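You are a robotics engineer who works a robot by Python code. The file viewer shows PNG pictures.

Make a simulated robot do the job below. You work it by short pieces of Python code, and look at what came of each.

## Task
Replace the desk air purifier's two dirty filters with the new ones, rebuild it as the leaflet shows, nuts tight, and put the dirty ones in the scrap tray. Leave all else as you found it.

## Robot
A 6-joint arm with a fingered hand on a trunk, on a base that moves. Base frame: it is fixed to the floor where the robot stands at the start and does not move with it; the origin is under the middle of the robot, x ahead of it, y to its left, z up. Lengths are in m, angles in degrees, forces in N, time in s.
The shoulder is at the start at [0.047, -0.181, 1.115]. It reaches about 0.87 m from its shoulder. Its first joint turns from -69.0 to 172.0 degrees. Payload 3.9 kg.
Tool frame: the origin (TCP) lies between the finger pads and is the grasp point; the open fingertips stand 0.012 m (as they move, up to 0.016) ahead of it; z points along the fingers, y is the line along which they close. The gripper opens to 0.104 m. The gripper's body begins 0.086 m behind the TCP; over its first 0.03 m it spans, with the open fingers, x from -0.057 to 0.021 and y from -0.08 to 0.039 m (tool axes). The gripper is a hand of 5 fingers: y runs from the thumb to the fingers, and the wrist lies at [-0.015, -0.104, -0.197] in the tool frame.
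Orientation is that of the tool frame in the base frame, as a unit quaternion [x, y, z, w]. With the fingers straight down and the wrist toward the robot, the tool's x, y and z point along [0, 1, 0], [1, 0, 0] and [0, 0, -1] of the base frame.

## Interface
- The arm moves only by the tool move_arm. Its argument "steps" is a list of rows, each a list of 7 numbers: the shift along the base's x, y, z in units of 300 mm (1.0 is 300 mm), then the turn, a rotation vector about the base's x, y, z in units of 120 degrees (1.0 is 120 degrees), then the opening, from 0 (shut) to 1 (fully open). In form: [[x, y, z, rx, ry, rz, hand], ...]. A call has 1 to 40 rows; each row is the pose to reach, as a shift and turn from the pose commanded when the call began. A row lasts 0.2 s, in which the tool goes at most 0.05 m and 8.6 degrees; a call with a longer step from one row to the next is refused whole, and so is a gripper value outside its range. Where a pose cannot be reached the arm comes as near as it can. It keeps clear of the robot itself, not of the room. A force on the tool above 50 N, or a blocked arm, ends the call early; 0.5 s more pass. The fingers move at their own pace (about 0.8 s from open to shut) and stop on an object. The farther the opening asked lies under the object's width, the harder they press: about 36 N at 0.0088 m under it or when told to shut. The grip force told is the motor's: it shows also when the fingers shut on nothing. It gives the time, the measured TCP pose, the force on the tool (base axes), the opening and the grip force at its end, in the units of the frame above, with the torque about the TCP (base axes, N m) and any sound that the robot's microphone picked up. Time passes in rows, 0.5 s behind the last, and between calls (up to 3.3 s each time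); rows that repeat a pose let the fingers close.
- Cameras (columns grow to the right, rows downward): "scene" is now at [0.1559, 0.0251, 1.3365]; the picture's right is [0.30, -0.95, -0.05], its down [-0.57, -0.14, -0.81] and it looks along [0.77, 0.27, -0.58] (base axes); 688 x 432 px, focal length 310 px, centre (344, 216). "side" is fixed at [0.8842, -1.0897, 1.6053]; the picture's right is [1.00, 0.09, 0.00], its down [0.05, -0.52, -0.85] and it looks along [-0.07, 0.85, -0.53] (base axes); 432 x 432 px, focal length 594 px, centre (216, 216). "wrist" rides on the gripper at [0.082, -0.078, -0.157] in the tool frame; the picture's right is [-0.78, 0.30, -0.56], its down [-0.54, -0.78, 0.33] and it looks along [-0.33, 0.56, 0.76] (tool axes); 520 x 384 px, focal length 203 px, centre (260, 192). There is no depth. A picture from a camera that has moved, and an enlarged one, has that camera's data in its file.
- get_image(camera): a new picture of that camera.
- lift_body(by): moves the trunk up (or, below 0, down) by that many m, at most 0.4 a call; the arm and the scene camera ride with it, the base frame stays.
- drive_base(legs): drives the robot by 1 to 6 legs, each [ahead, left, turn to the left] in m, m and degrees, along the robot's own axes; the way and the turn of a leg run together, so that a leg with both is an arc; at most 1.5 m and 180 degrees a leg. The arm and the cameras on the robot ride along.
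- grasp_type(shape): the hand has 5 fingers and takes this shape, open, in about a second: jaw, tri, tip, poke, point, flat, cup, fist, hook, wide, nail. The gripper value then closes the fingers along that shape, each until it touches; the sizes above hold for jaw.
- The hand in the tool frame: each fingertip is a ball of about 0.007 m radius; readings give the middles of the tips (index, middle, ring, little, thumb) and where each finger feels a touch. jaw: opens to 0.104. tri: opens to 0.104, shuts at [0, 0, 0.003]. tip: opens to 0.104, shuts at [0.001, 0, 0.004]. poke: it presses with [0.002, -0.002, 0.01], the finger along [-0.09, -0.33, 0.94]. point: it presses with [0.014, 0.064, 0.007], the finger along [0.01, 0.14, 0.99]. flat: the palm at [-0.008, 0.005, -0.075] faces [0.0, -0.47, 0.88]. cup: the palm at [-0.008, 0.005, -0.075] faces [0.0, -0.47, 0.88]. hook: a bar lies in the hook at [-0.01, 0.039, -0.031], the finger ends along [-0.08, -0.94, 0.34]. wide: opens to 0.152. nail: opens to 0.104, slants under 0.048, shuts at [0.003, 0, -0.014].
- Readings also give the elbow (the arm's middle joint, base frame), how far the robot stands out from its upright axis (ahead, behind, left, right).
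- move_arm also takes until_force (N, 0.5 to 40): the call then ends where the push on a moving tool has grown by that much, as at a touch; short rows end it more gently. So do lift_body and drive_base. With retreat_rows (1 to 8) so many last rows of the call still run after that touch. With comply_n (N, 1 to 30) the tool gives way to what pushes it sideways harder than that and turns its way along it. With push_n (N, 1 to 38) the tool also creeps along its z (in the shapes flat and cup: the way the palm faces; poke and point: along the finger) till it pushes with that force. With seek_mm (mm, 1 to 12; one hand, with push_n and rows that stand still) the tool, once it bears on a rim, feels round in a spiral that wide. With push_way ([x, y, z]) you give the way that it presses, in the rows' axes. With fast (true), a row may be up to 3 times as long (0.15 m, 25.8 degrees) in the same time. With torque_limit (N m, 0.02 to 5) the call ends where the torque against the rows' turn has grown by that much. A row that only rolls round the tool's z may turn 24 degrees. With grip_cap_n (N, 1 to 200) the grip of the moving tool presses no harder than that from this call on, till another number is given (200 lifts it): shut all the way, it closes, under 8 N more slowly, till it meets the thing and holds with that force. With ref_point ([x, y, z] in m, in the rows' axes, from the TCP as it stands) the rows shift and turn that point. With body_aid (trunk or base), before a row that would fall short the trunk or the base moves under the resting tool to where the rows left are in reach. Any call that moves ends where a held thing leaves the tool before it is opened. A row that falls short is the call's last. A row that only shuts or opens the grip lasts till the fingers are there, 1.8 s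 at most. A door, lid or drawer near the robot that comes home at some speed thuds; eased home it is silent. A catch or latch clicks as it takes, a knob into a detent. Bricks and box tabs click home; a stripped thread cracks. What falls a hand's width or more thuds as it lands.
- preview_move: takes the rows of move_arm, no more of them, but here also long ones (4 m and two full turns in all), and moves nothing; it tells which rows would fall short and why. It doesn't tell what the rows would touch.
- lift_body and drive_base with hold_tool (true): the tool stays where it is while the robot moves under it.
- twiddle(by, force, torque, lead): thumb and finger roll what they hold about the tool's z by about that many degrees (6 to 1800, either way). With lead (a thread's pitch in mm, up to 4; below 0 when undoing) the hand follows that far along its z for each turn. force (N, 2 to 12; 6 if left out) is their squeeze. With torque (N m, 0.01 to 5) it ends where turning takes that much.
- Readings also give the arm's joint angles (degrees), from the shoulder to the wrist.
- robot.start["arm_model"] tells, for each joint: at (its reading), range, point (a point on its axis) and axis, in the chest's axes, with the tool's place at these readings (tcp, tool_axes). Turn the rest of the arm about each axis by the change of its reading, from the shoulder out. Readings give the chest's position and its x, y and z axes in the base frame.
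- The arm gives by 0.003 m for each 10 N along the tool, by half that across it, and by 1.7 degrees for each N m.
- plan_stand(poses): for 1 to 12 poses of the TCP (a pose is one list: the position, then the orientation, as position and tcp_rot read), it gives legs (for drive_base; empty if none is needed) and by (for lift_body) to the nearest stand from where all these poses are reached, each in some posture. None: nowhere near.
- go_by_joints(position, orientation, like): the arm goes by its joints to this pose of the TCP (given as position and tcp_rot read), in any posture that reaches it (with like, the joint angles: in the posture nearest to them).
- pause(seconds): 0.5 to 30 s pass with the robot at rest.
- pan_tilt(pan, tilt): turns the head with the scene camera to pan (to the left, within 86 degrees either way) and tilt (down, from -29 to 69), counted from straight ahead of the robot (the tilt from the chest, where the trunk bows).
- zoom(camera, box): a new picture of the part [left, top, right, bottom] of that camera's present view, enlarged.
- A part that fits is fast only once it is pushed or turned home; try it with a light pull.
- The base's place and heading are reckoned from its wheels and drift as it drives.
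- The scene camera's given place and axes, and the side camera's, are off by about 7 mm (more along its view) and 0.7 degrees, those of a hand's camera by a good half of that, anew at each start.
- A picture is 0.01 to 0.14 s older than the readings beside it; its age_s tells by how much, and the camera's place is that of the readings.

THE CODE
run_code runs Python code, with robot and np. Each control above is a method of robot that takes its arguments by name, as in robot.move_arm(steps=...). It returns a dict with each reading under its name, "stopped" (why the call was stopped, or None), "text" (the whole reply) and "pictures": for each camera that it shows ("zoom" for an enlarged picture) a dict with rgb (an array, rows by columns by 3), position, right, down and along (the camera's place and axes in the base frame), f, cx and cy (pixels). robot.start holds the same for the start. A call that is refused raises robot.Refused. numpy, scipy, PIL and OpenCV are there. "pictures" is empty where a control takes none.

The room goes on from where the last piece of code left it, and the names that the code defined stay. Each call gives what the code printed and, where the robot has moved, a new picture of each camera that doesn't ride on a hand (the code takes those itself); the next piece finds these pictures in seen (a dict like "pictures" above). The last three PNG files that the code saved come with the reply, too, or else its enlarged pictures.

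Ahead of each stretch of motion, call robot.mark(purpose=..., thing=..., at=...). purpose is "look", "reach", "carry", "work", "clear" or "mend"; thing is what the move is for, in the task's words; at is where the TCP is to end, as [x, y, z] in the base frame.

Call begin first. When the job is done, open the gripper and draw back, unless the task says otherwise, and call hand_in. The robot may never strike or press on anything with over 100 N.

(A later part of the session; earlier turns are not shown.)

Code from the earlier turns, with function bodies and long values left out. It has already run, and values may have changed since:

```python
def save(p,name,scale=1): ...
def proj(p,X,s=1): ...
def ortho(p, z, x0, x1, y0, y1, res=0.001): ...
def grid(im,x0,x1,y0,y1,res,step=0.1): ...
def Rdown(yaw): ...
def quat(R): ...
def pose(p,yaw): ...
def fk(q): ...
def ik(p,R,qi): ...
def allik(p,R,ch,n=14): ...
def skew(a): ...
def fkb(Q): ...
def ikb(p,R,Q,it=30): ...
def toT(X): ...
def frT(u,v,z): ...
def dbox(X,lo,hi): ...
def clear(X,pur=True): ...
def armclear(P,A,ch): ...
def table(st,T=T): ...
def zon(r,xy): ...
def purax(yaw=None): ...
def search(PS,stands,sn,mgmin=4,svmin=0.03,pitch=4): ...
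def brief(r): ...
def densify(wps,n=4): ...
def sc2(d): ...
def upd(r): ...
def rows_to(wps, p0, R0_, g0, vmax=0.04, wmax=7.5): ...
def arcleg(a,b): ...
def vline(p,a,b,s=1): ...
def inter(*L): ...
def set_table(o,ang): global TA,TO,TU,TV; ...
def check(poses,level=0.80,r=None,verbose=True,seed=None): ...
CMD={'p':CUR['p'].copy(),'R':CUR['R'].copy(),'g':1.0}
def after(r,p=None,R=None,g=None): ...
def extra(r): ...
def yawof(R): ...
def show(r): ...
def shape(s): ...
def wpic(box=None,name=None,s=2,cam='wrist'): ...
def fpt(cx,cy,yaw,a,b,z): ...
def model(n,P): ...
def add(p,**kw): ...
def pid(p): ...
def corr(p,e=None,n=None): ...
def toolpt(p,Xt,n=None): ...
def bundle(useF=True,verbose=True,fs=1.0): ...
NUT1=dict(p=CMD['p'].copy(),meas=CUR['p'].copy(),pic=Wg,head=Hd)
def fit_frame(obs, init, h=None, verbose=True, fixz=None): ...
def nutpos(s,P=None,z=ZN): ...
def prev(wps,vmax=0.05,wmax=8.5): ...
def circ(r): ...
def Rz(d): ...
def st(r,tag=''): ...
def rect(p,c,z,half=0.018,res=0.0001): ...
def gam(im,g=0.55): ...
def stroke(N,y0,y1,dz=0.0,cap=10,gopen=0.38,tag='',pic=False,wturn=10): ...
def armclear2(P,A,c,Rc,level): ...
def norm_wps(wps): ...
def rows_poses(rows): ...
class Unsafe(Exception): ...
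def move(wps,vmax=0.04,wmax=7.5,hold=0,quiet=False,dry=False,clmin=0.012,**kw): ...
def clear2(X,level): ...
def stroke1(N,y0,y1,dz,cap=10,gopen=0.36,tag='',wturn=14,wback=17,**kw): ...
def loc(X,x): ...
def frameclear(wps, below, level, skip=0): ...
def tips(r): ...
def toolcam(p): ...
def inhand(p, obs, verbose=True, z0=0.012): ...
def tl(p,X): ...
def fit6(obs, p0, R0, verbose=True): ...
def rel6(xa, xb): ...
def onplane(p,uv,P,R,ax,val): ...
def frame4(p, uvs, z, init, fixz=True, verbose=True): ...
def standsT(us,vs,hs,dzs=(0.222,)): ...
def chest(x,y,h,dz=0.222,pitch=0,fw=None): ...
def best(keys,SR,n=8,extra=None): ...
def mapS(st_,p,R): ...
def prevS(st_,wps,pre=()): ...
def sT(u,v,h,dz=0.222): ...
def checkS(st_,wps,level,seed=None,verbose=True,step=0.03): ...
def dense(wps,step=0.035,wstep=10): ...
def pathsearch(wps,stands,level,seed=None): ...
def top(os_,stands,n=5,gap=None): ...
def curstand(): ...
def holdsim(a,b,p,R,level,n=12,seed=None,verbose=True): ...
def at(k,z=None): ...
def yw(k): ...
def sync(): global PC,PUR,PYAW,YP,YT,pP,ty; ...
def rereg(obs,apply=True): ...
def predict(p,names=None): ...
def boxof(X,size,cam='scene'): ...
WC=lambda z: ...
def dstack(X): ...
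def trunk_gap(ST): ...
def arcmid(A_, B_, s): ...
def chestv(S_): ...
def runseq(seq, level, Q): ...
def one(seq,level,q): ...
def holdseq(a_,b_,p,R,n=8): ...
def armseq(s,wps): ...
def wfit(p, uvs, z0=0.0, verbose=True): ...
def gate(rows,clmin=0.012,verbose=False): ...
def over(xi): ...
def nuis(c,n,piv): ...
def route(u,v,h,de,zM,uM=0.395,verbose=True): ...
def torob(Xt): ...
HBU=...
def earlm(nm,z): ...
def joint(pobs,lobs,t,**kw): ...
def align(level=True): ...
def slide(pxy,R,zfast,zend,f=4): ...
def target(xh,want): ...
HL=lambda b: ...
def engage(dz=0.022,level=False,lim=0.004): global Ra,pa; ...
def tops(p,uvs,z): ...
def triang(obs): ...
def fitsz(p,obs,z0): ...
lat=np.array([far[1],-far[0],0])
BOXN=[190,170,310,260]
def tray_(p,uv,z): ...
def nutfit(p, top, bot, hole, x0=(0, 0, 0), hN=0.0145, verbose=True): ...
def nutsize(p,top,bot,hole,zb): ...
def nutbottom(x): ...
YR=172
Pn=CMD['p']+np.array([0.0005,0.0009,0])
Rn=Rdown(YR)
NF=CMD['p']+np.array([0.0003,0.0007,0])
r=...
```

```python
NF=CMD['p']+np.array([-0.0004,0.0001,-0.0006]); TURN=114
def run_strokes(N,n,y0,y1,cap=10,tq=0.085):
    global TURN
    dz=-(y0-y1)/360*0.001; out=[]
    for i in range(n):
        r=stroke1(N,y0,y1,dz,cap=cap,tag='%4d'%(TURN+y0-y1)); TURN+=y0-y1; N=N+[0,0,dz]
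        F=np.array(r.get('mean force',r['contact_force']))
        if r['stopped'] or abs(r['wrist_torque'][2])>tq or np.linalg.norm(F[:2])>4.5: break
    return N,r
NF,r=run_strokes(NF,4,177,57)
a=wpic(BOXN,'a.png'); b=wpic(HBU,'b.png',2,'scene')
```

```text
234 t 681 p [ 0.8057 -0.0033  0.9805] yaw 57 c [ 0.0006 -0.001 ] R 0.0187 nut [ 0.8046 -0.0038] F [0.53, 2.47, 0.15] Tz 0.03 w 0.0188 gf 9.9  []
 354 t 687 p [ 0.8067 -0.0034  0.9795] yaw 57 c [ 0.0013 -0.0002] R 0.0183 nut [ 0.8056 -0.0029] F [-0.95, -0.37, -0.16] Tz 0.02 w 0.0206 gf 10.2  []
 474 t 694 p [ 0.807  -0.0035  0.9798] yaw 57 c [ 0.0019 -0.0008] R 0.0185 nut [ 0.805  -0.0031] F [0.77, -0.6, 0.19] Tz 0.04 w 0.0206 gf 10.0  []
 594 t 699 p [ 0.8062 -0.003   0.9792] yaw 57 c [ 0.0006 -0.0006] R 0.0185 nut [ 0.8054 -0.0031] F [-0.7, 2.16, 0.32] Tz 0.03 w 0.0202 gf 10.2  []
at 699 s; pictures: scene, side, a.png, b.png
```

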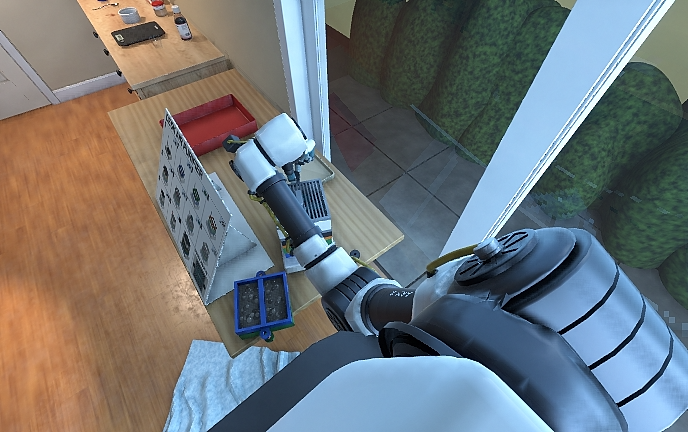

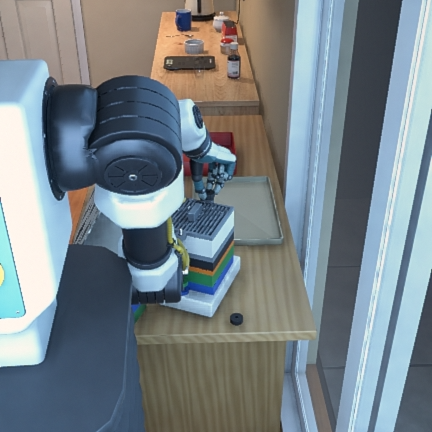

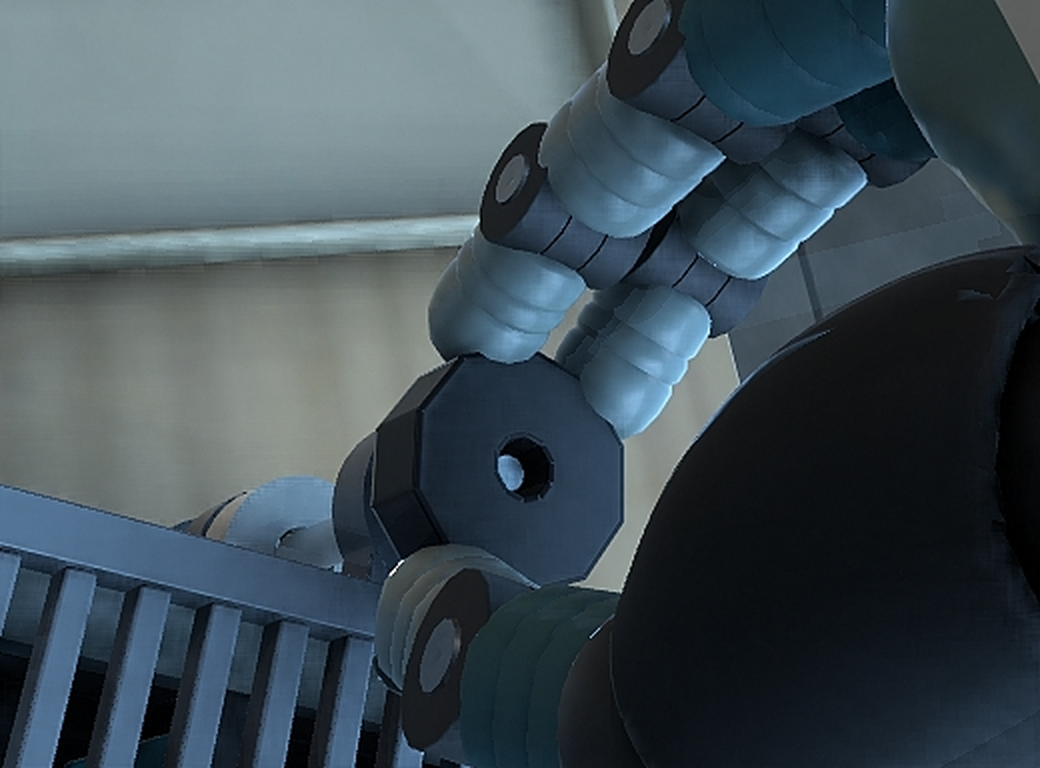

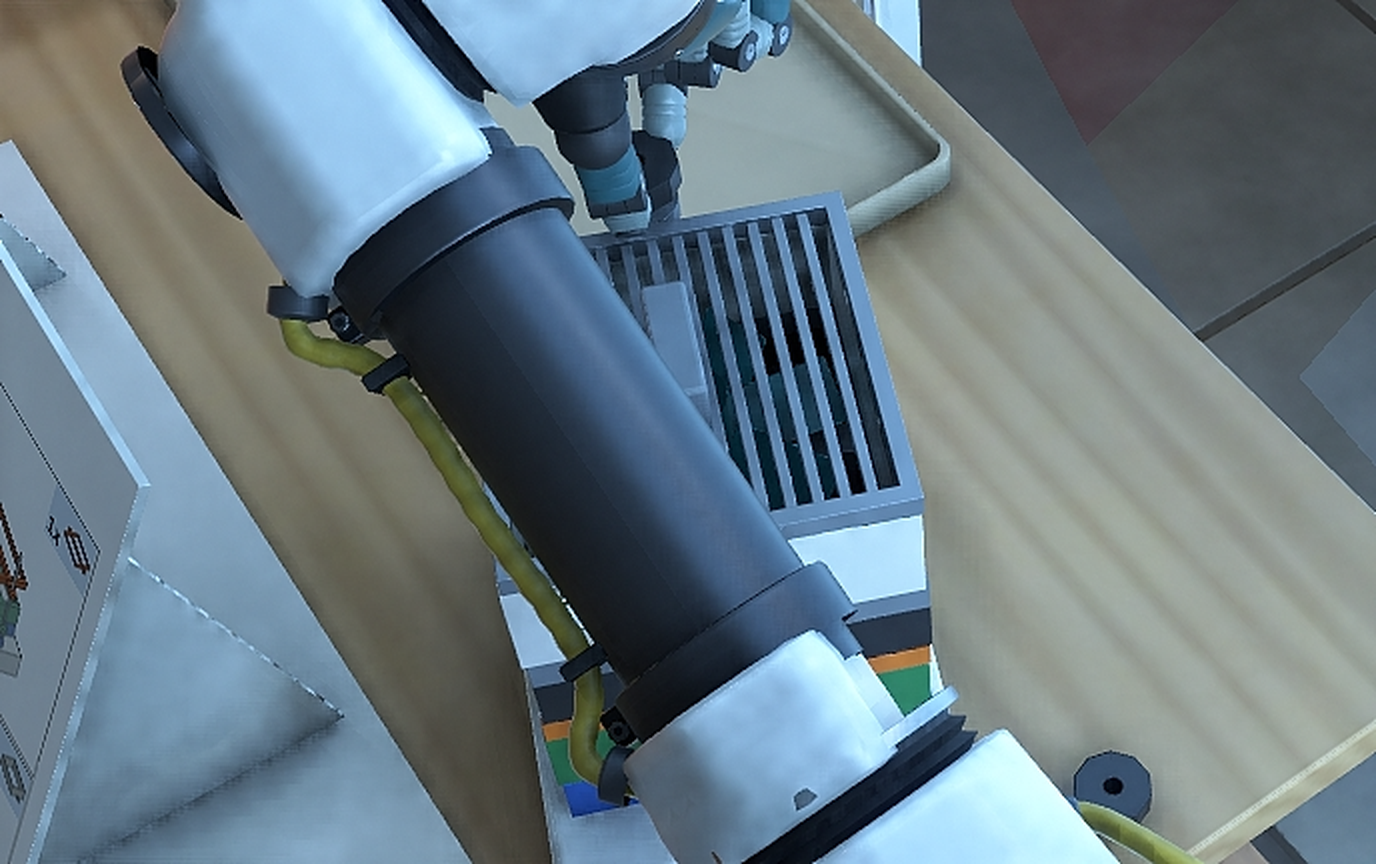

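```python
NF=NF+[0,0,-0.0007]
NF,r=run_strokes(NF,8,177,57)
a=wpic(BOXN,'a.png'); b=wpic(HBU,'b.png',2,'scene')
```

```text
714 t 706 p [ 0.8062 -0.0033  0.9778] yaw 57 c [-0.0012 -0.0001] R 0.0181 nut [ 0.8071 -0.004 ] F [0.92, 1.28, -0.01] Tz 0.03 w 0.0182 gf 10.6  []
 834 t 712 p [ 0.8063 -0.0028  0.9775] yaw 57 c [-0.0017 -0.0007] R 0.0184 nut [ 0.8073 -0.0043] F [0.42, 1.87, 0.02] Tz 0.03 w 0.0185 gf 10.0  []
 954 t 718 p [ 0.8069 -0.0042  0.9777] yaw 57 c [0.0021 0.0001] R 0.0187 nut [ 0.8052 -0.003 ] F [0.96, -0.37, -0.28] Tz 0.02 w 0.0187 gf 9.6  []
1074 t 724 p [ 0.8057 -0.004   0.9766] yaw 57 c [ 0.0009 -0.0004] R 0.0186 nut [ 0.8047 -0.0039] F [-0.36, 0.69, -0.53] Tz 0.04 w 0.02 gf 9.9  []
1194 t 731 p [ 0.8064 -0.0034  0.9768] yaw 57 c [-0.0021 -0.0001] R 0.0186 nut [ 0.8081 -0.0046] F [-1.49, 0.7, 0.52] Tz 0.03 w 0.021 gf 9.3  []
1314 t 737 p [ 0.8067 -0.0039  0.9769] yaw 57 c [-0.0004 -0.0001] R 0.0185 nut [ 0.807  -0.0042] F [1.7, 0.34, 1.03] Tz 0.0 w 0.0184 gf 8.8  []
1434 t 744 p [ 0.8057 -0.0041  0.9769] yaw 57 c [-0.001   0.0001] R 0.0187 nut [ 0.8066 -0.0046] F [0.81, 1.34, -0.26] Tz -0.01 w 0.0194 gf 9.6  []
1554 t 750 p [ 0.8062 -0.0042  0.9766] yaw 57 c [ 0.0007 -0.0004] R 0.0182 nut [ 0.8054 -0.0041] F [0.85, 0.63, 0.14] Tz 0.03 w 0.0197 gf 10.0  []
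at 750 s; pictures: scene, side, a.png, b.png
```

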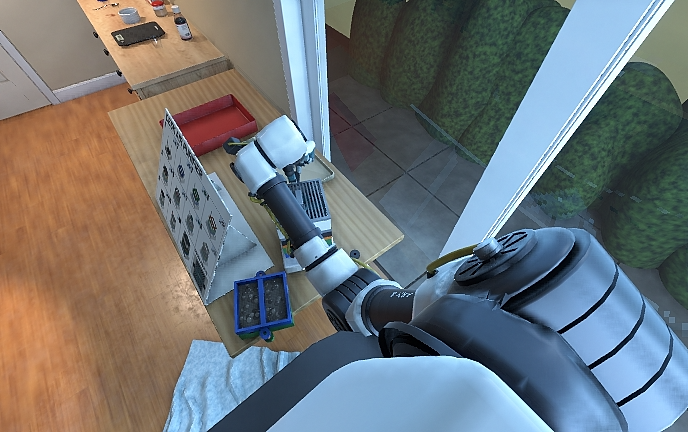

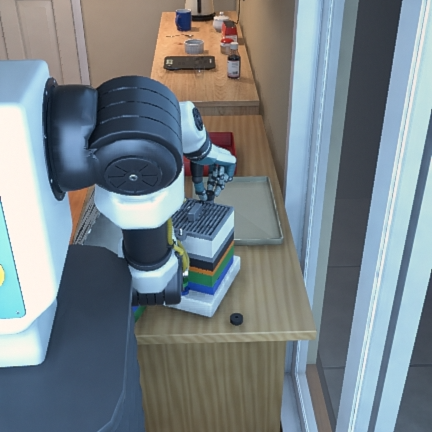

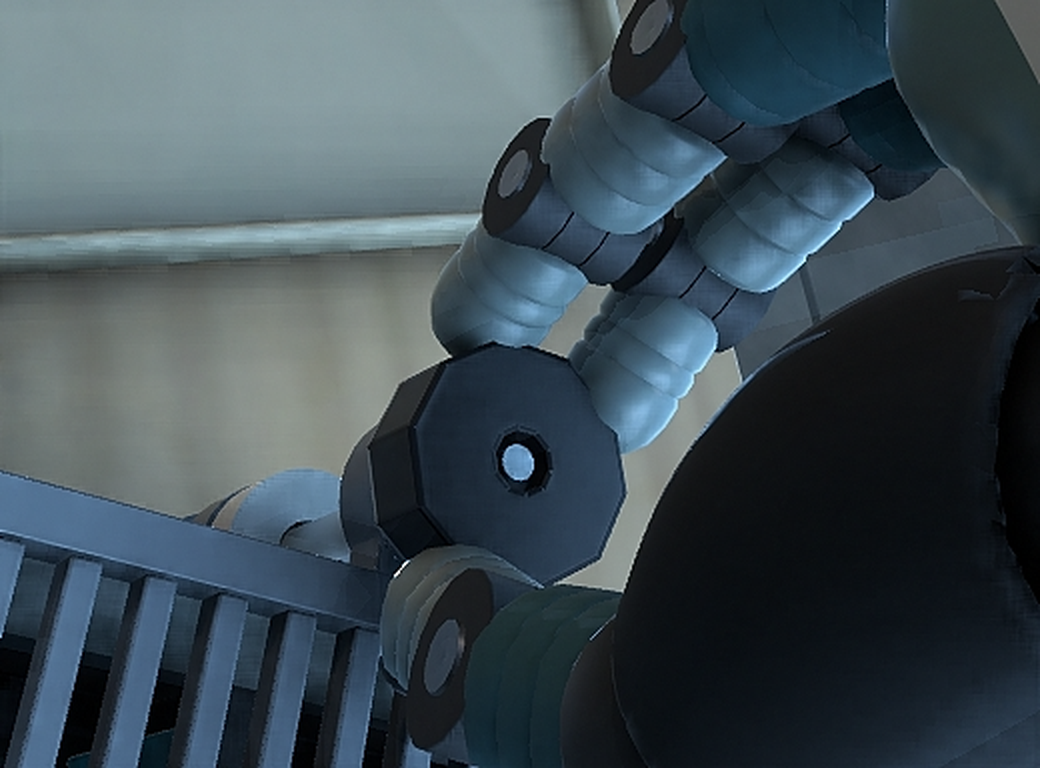

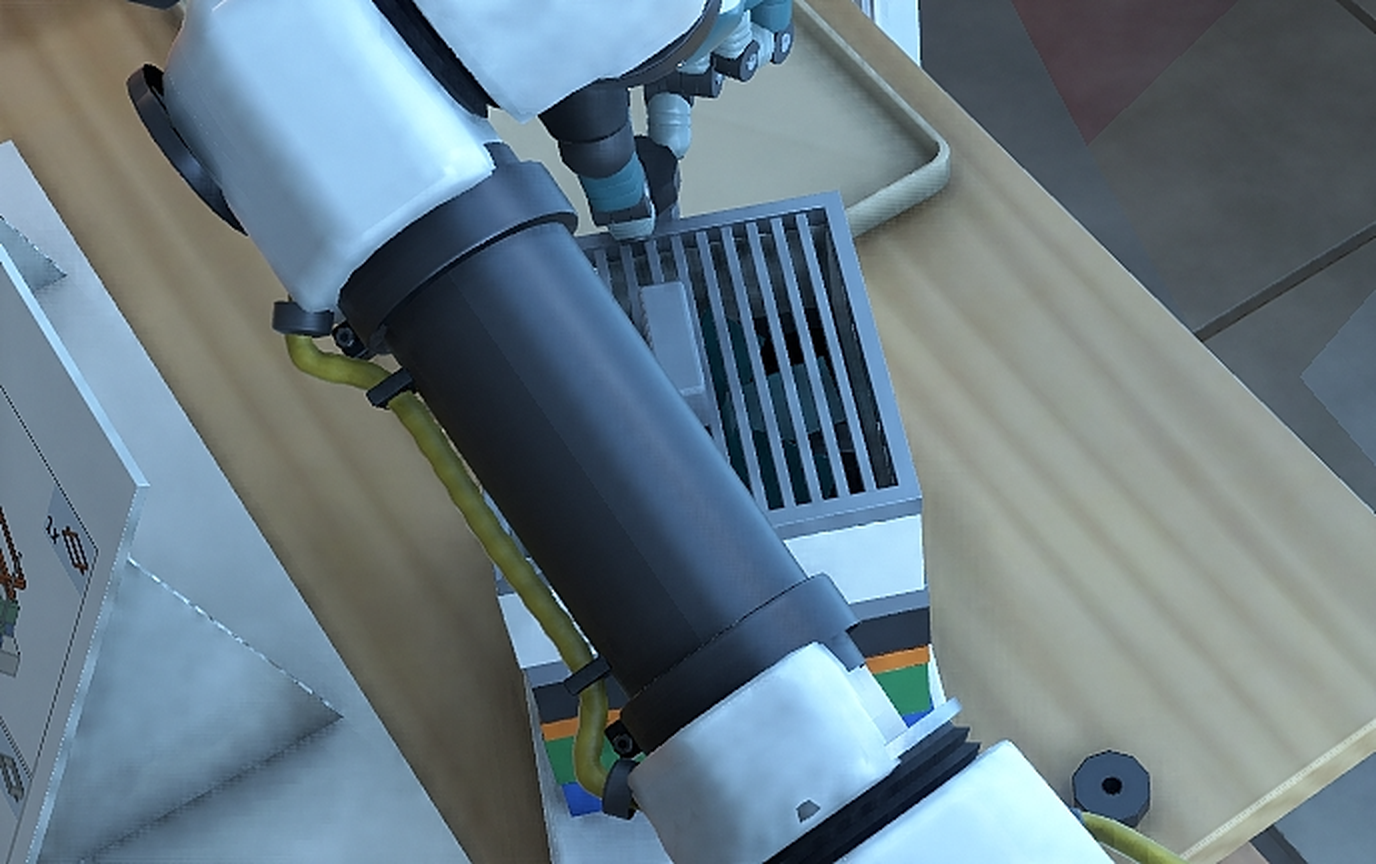

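```python
save(NUT1['pic'],'a.png',2); save(NUT1['head'],'b.png',2); c=wpic([235,210,265,240],'c.png',2); print(NUT1['p'],NUT1['meas'],NUT1['pic']['f'],c['f'],CMD['p'])
```

```text
[ 0.765  -0.1248  0.975 ] [ 0.7666 -0.1247  0.9759] 866.7 2600.1 [ 0.8074 -0.0029  0.9746]
at 750 s; pictures: a.png, b.png, c.png
```

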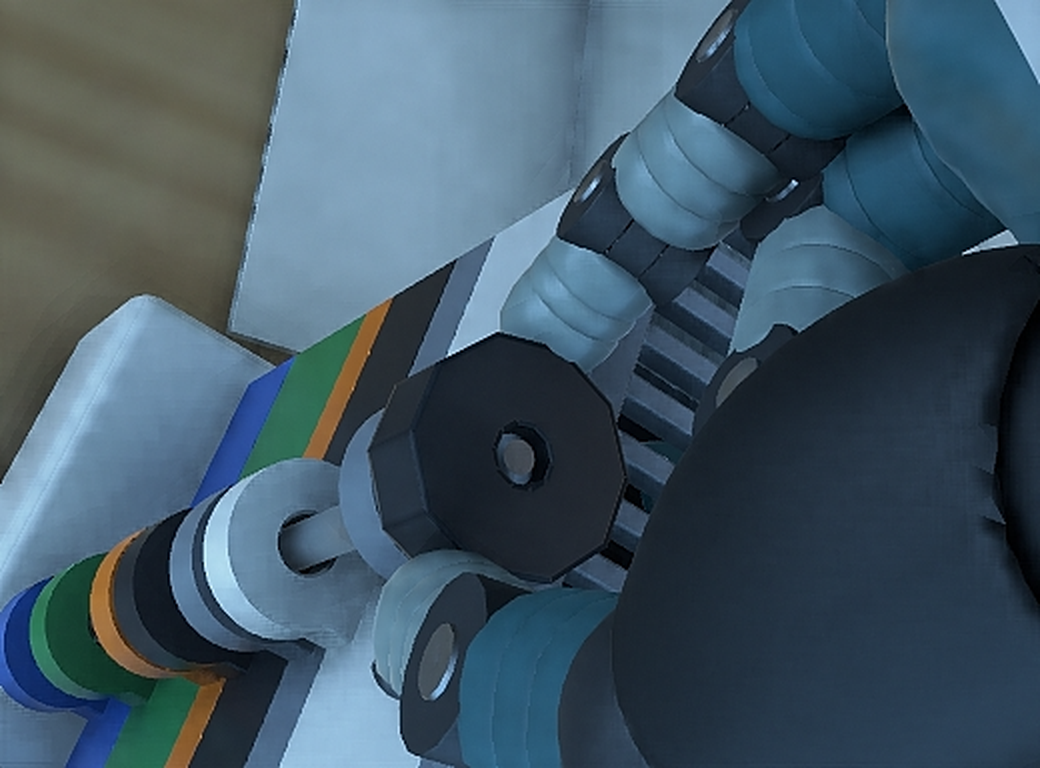

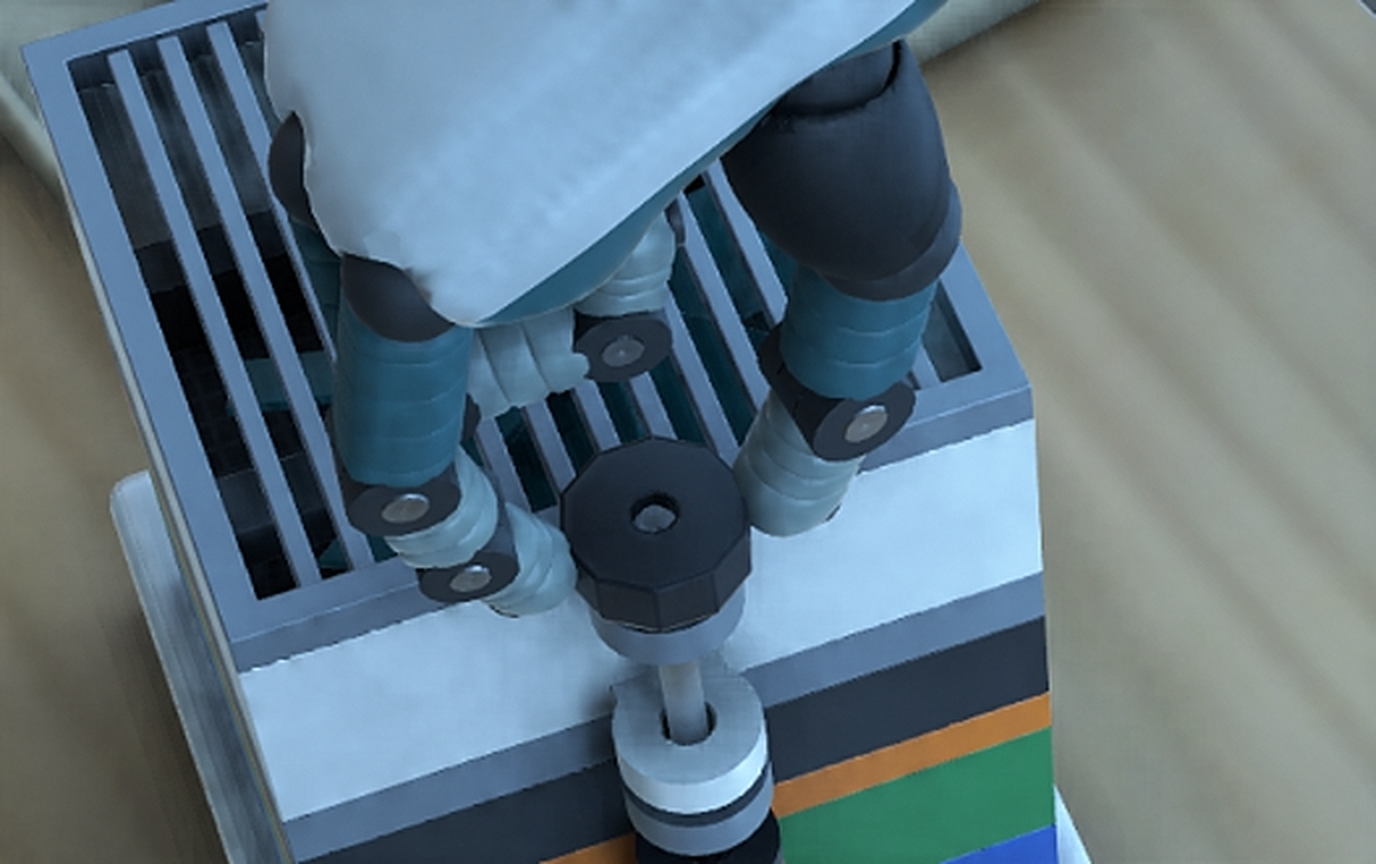

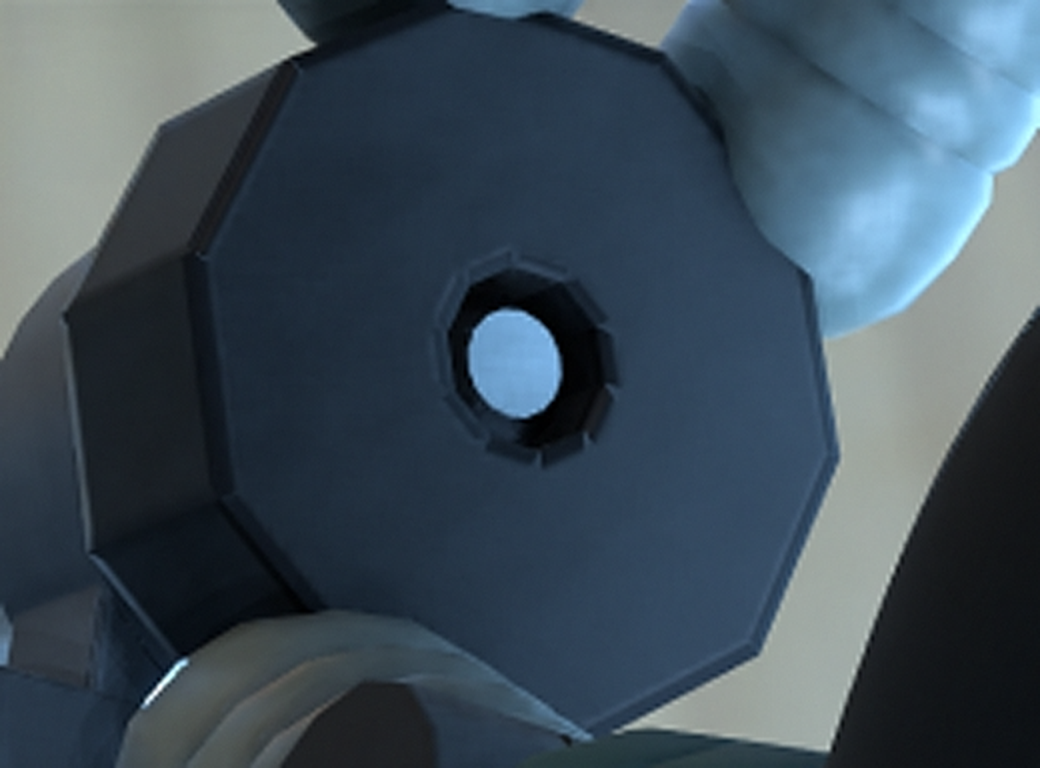

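```python
def regrip(N,y0,cap,gopen=0.36,wback=17):
    W=[(CMD['p'].copy(),CMD['R'],gopen),(N,Rdown(y0),gopen)]
    rows=rows_to(W,CMD['p'],CMD['R'],CMD['g'],0.04,wback)
    rows+=[rows_to([(N,Rdown(y0),0.0)],CMD['p'],CMD['R'],0.0,9,999)[0]]*2
    ok,msg=gate(rows)
    if not ok: raise Unsafe(msg)
    r=robot.move_arm(steps=rows,grip_cap_n=cap); after(r,N,Rdown(y0),0.0); return r
def turn(N,y1,tq,w=8,tag=''):
    y0=yawof(CMD['R']); r=move([(N+[0,0,-(y0-y1)/360*0.001],Rdown(y1))],wmax=w,hold=2,quiet=True,torque_limit=tq); st(r,tag); return r
NF=NF+[0,0,0.0002]
r=regrip(NF,177,18); st(r,'grip')
r=turn(NF,57,0.12,w=10,tag='turn')
a=wpic(BOXN,'a.png'); c=wpic([235,210,265,240],'c.png',2)
```

```text
grip t 754 p [ 0.8057 -0.0045  0.9766] yaw 177 c [-0.0014 -0.001 ] R 0.0177 nut [ 0.8067 -0.0032] F [-0.27, -0.41, 0.26] Tz 0.0 w 0.0201 gf 17.8  []
turn t 757 p [ 0.8055 -0.0036  0.9754] yaw 57 c [-0.0008  0.0002] R 0.0179 nut [ 0.8063 -0.0038] F [-1.75, 0.37, -0.08] Tz 0.04 w 0.0201 gf 18.4  []
at 757 s; pictures: scene, side, a.png, c.png
```

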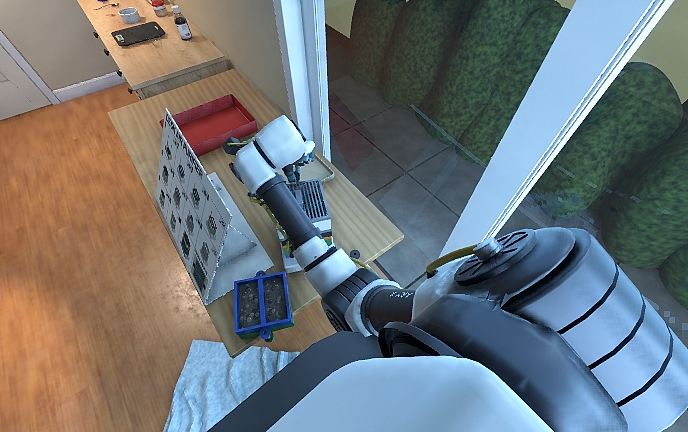

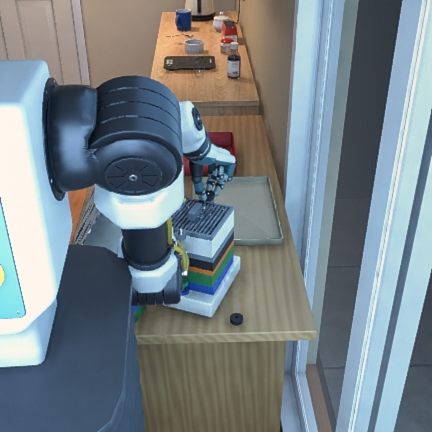

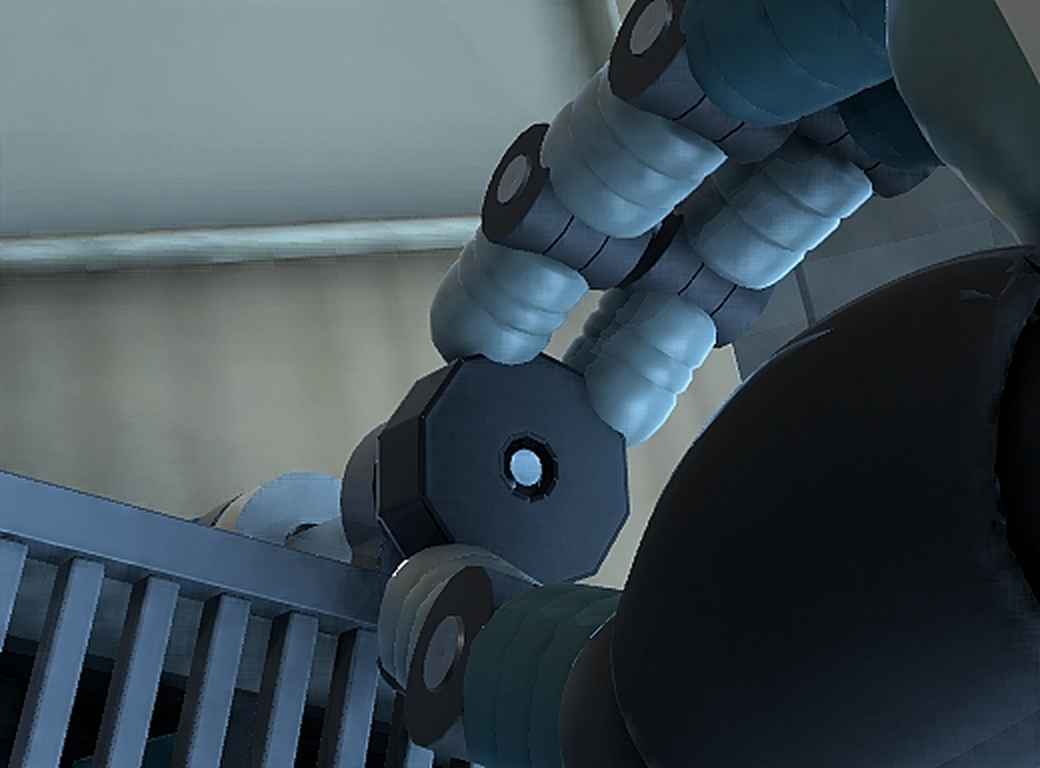

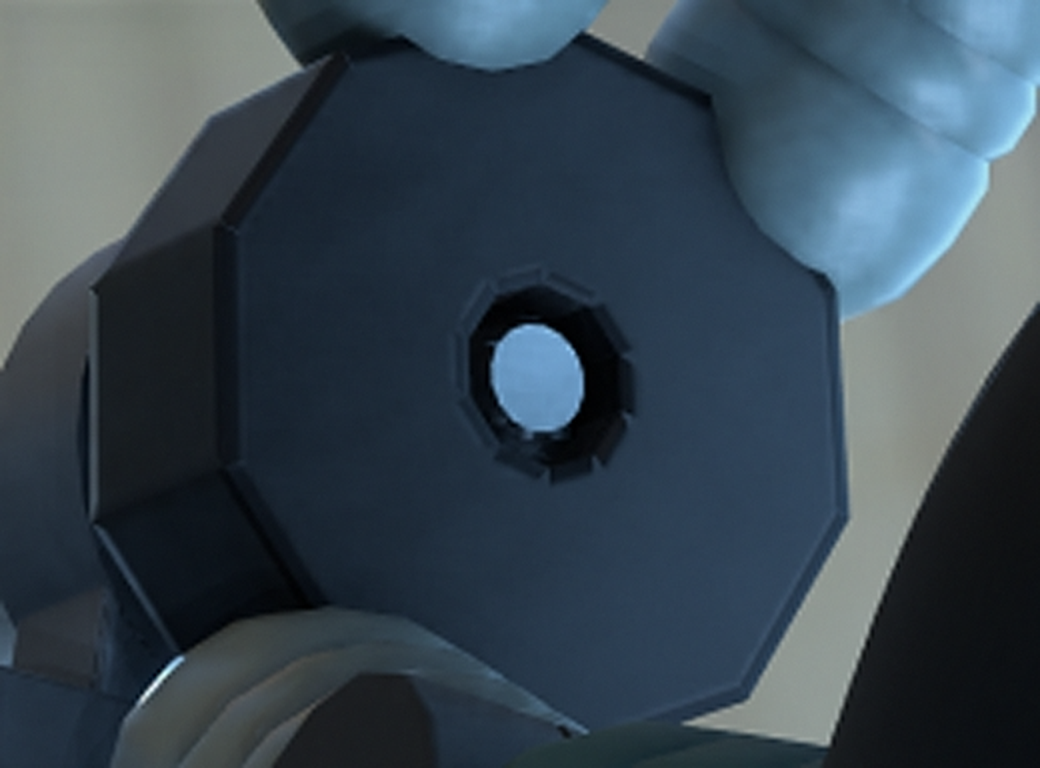

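```python
NF=CMD['p']+[0,0,-0.0003]
for i in range(3):
    r=regrip(NF,177,18)
    r=turn(NF,57,0.12,w=10,tag='turn%d'%i); NF=NF+[0,0,-0.0003]
    if r['stopped'] or abs(r['wrist_torque'][2])>0.09: break
a=wpic(BOXN,'a.png'); c=wpic([235,210,265,240],'c.png',2); b=wpic(HBU,'b.png',2,'scene')
```

```text
turn0 t 765 p [ 0.8054 -0.0046  0.9767] yaw 57 c [-0.0008  0.0007] R 0.0174 nut [ 0.8064 -0.0044] F [-1.38, -0.04, -0.29] Tz 0.09 w 0.0192 gf 18.5  []
STOPPED stopped in row 11: the torque grew by the amount asked; the commanded pose is now the measured one
turn1 t 773 p [ 0.8058 -0.0037  0.9751] yaw 82 c [-0.0011 -0.0012] R 0.0180 nut [ 0.8067 -0.0051] F [-2.7, 1.2, 0.6] Tz 0.11 w 0.0186 gf 18.5 stopped in row 11: the torque grew by the amount asked; the commanded pose is now the measured one []
at 773 s; pictures: scene, side, a.png, c.png, b.png
```

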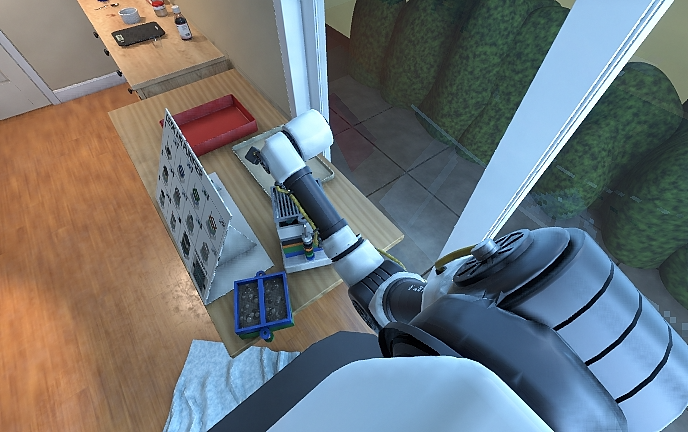

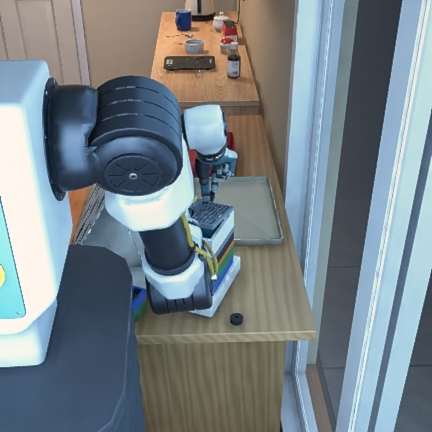

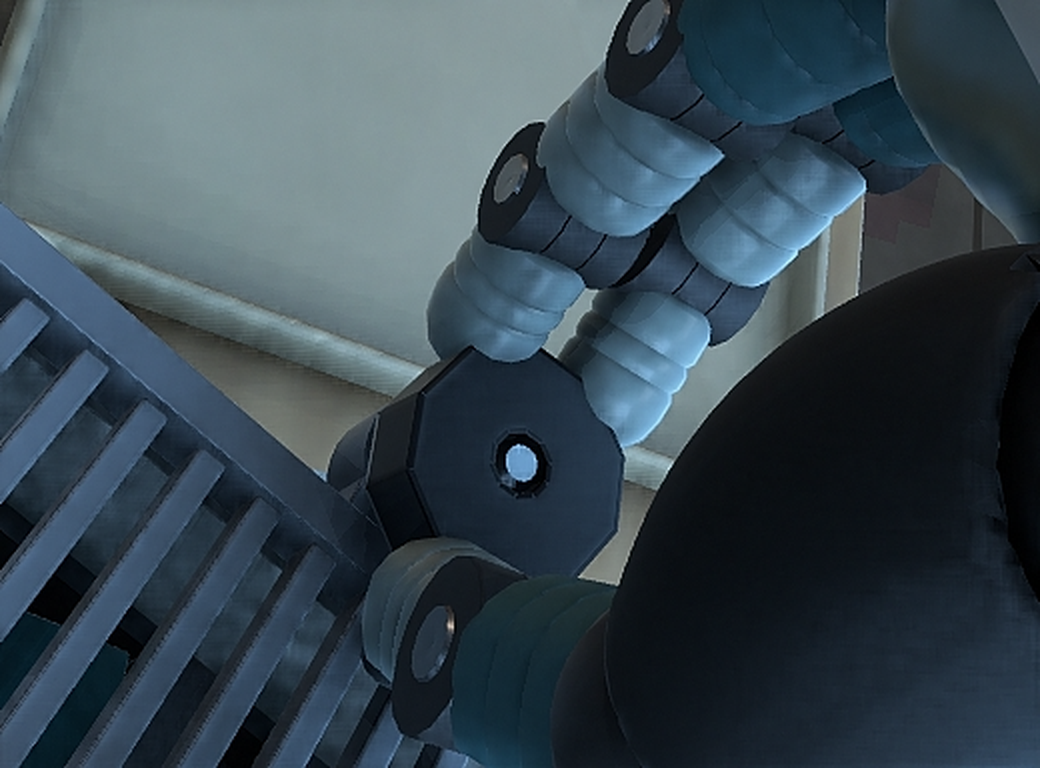

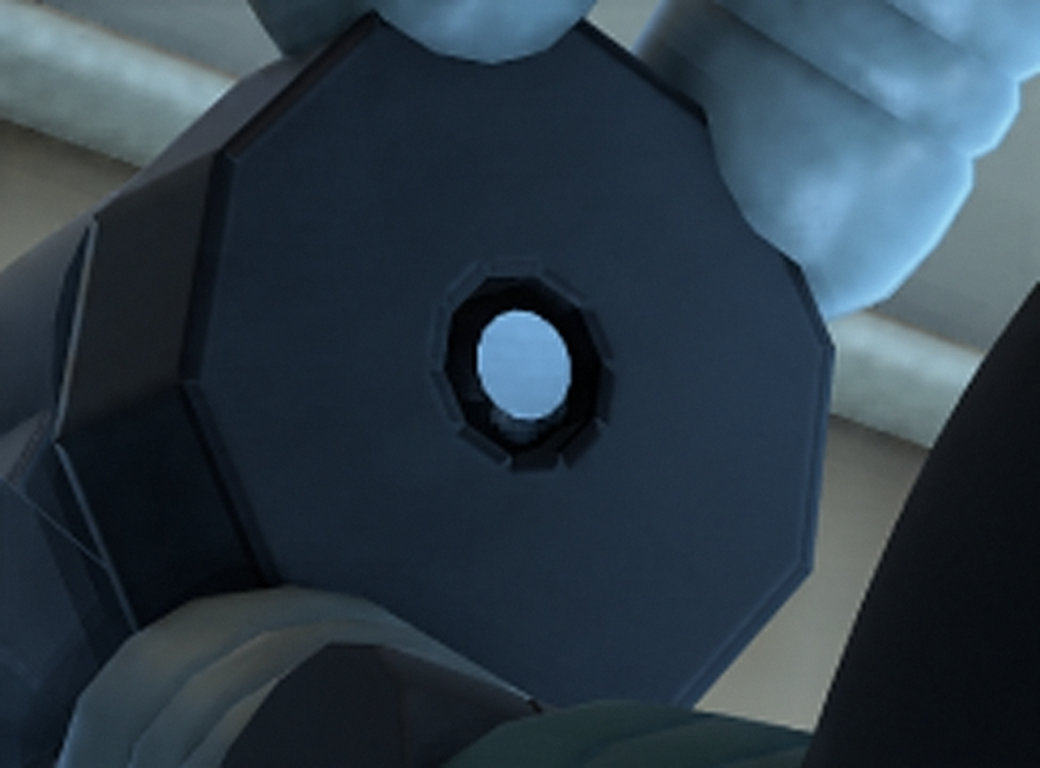

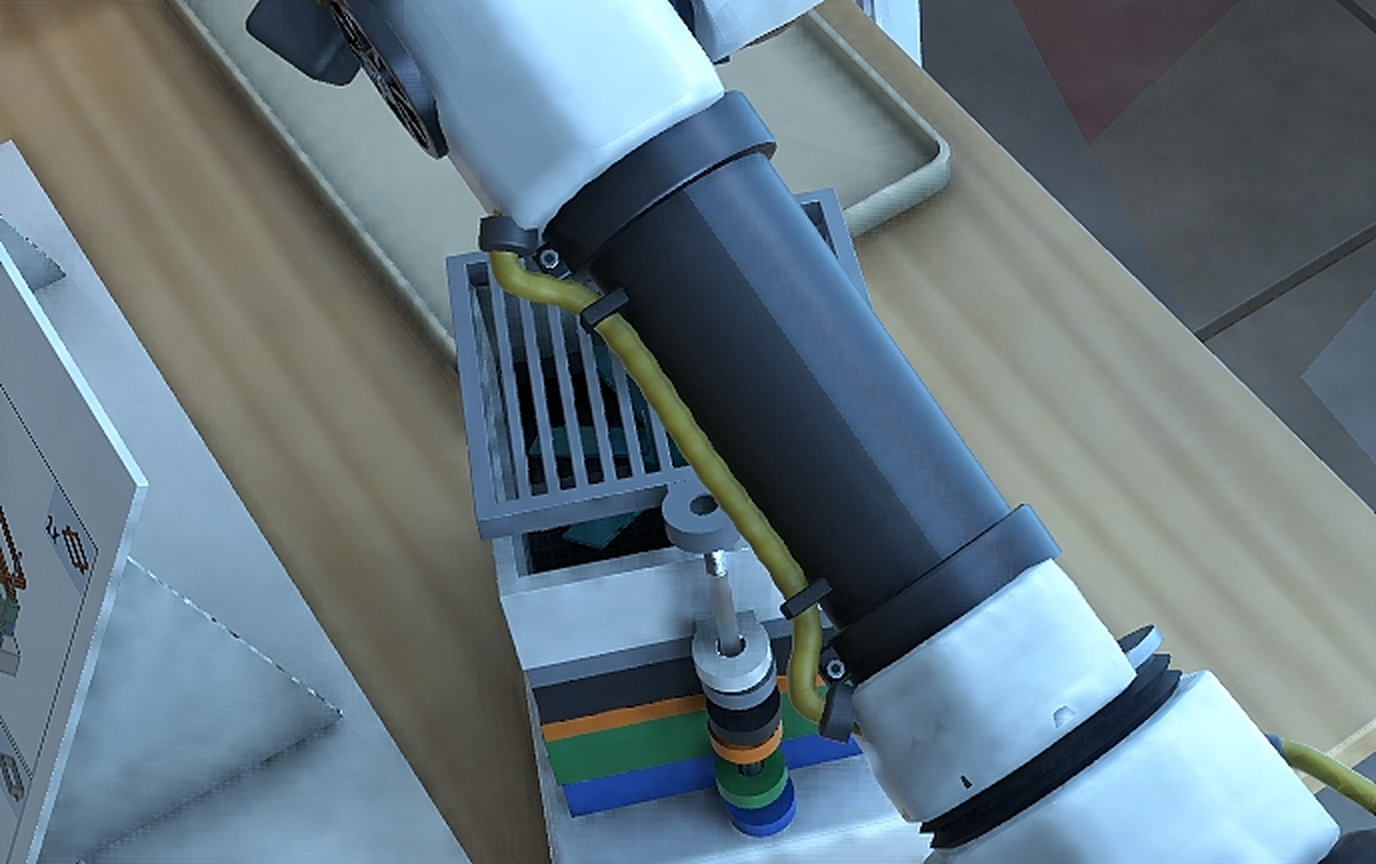

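```python
b=wpic([280,200,320,240],'b.png',2,'scene'); c=wpic([140,180,240,280],'c.png',2,'side'); a=wpic(None,'a.png',2); predict(b); predict(a)
```

```text
{'rod_near': (785, 493), 'foot_rf': (713, 282), 'thr_near': (797, 566), 'top_nl': (185, 648), 'top_nr': (1342, 424)}
{'foot_near': (96, 580), 'foot_far': (356, 156), 'rod_far': (498, 452), 'foot_rf': (390, 494), 'foot_rn': (217, 718), 'thr_far': (483, 457), 'ear_blue': (217, 722), 'ear_green': (217, 736), 'top_nl': (39, 704), 'top_fr': (551, 553), 'top_fl': (362, 391)}
at 773 s; pictures: b.png, c.png, a.png
```

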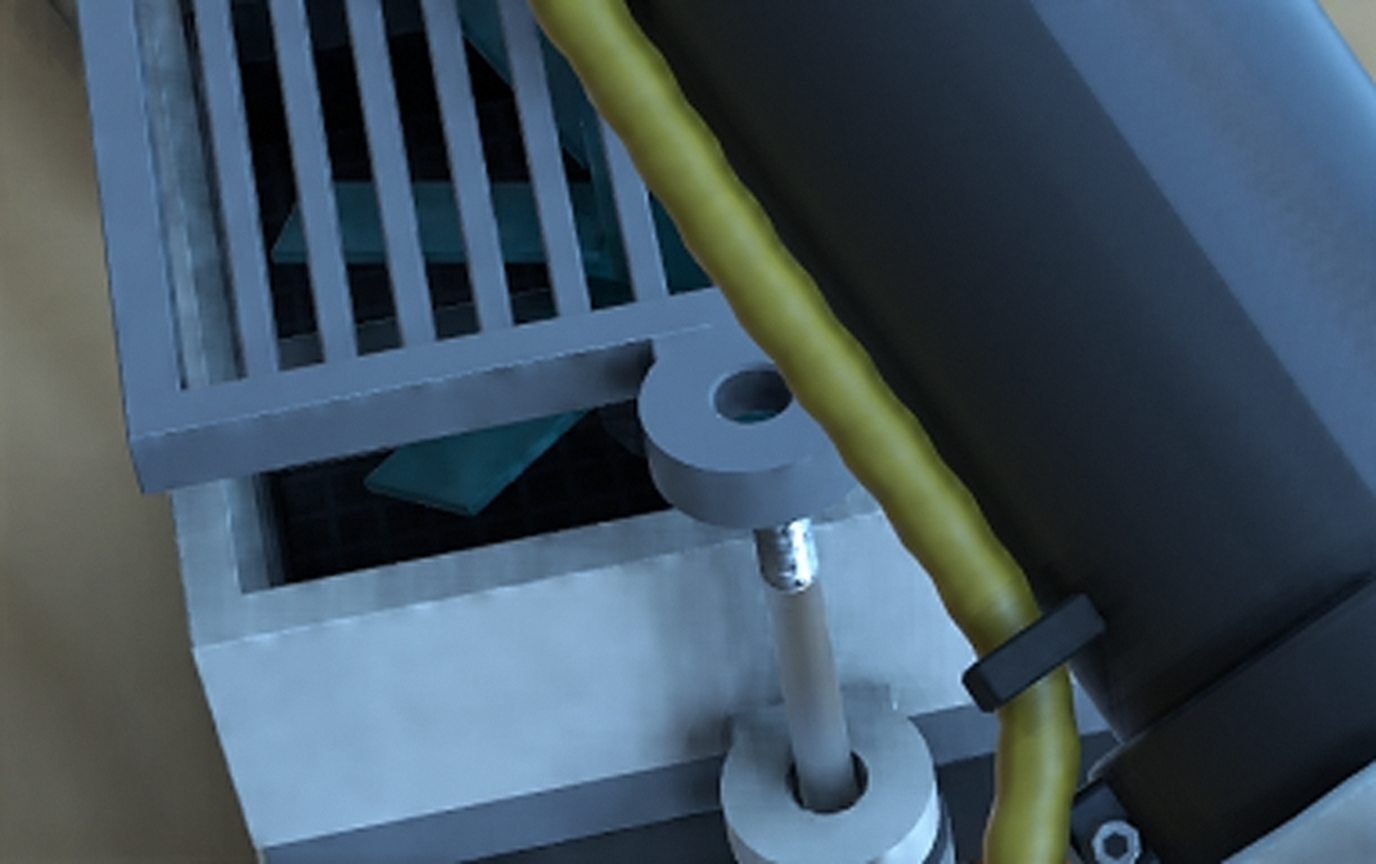

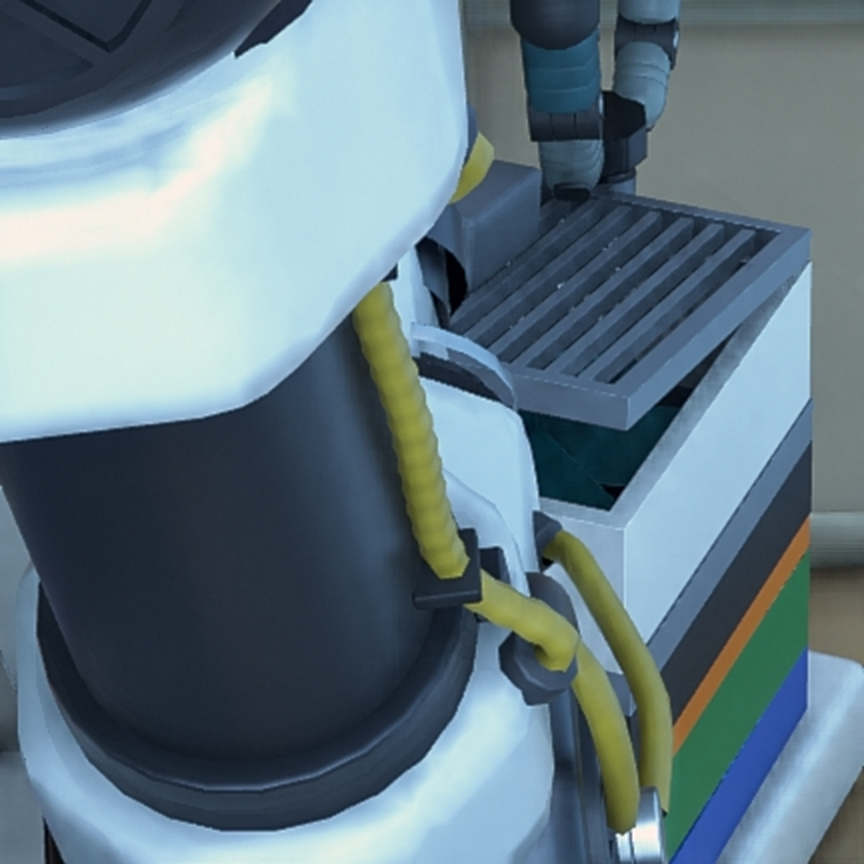

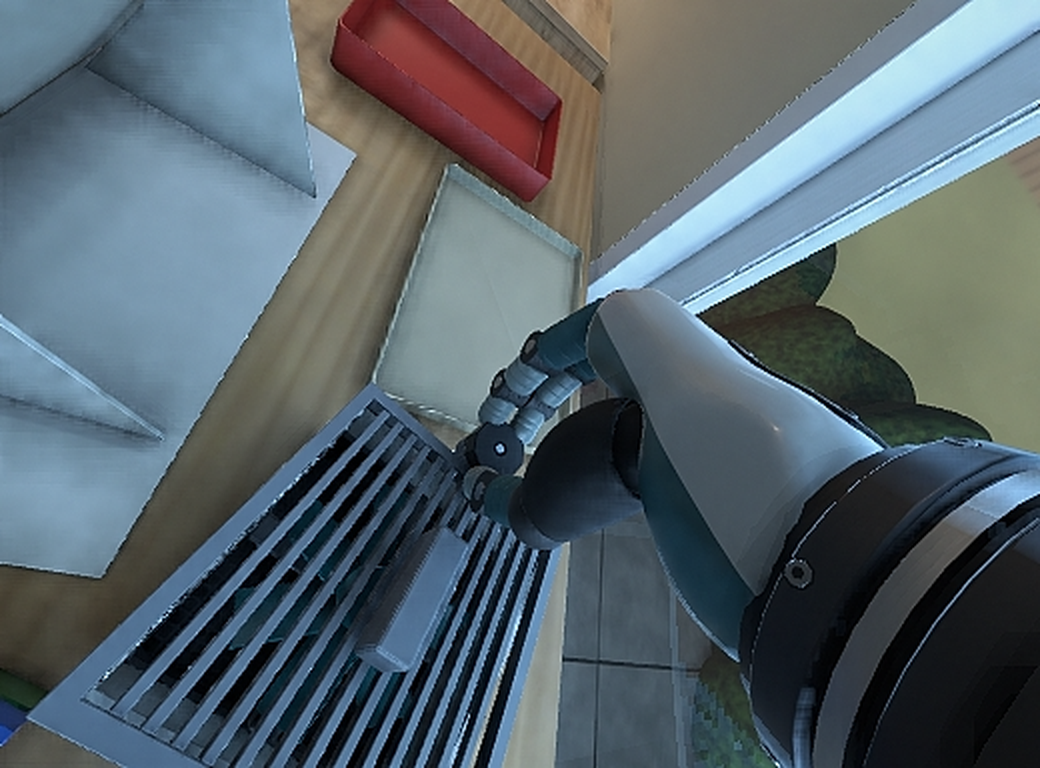

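```python
robot.mark(purpose='mend',thing='nut',at=[float(v) for v in CMD['p']])
NF=CMD['p'].copy()
r=move([(NF+[0,0,0.0004],Rdown(135))],wmax=5,hold=2,quiet=True); st(r,'back')
b=wpic([280,200,320,240],'b.png',2,'scene'); c=wpic([140,180,240,280],'c.png',2,'side'); a=wpic([235,210,265,240],'a.png',2)
```

```text
back t 776 p [ 0.8077 -0.0049  0.9763] yaw 135 c [-0.0003 -0.0004] R 0.0181 nut [ 0.8082 -0.005 ] F [-0.77, -0.25, 0.23] Tz -0.04 w 0.0183 gf 17.7  []
at 776 s; pictures: scene, side, b.png, c.png, a.png
```

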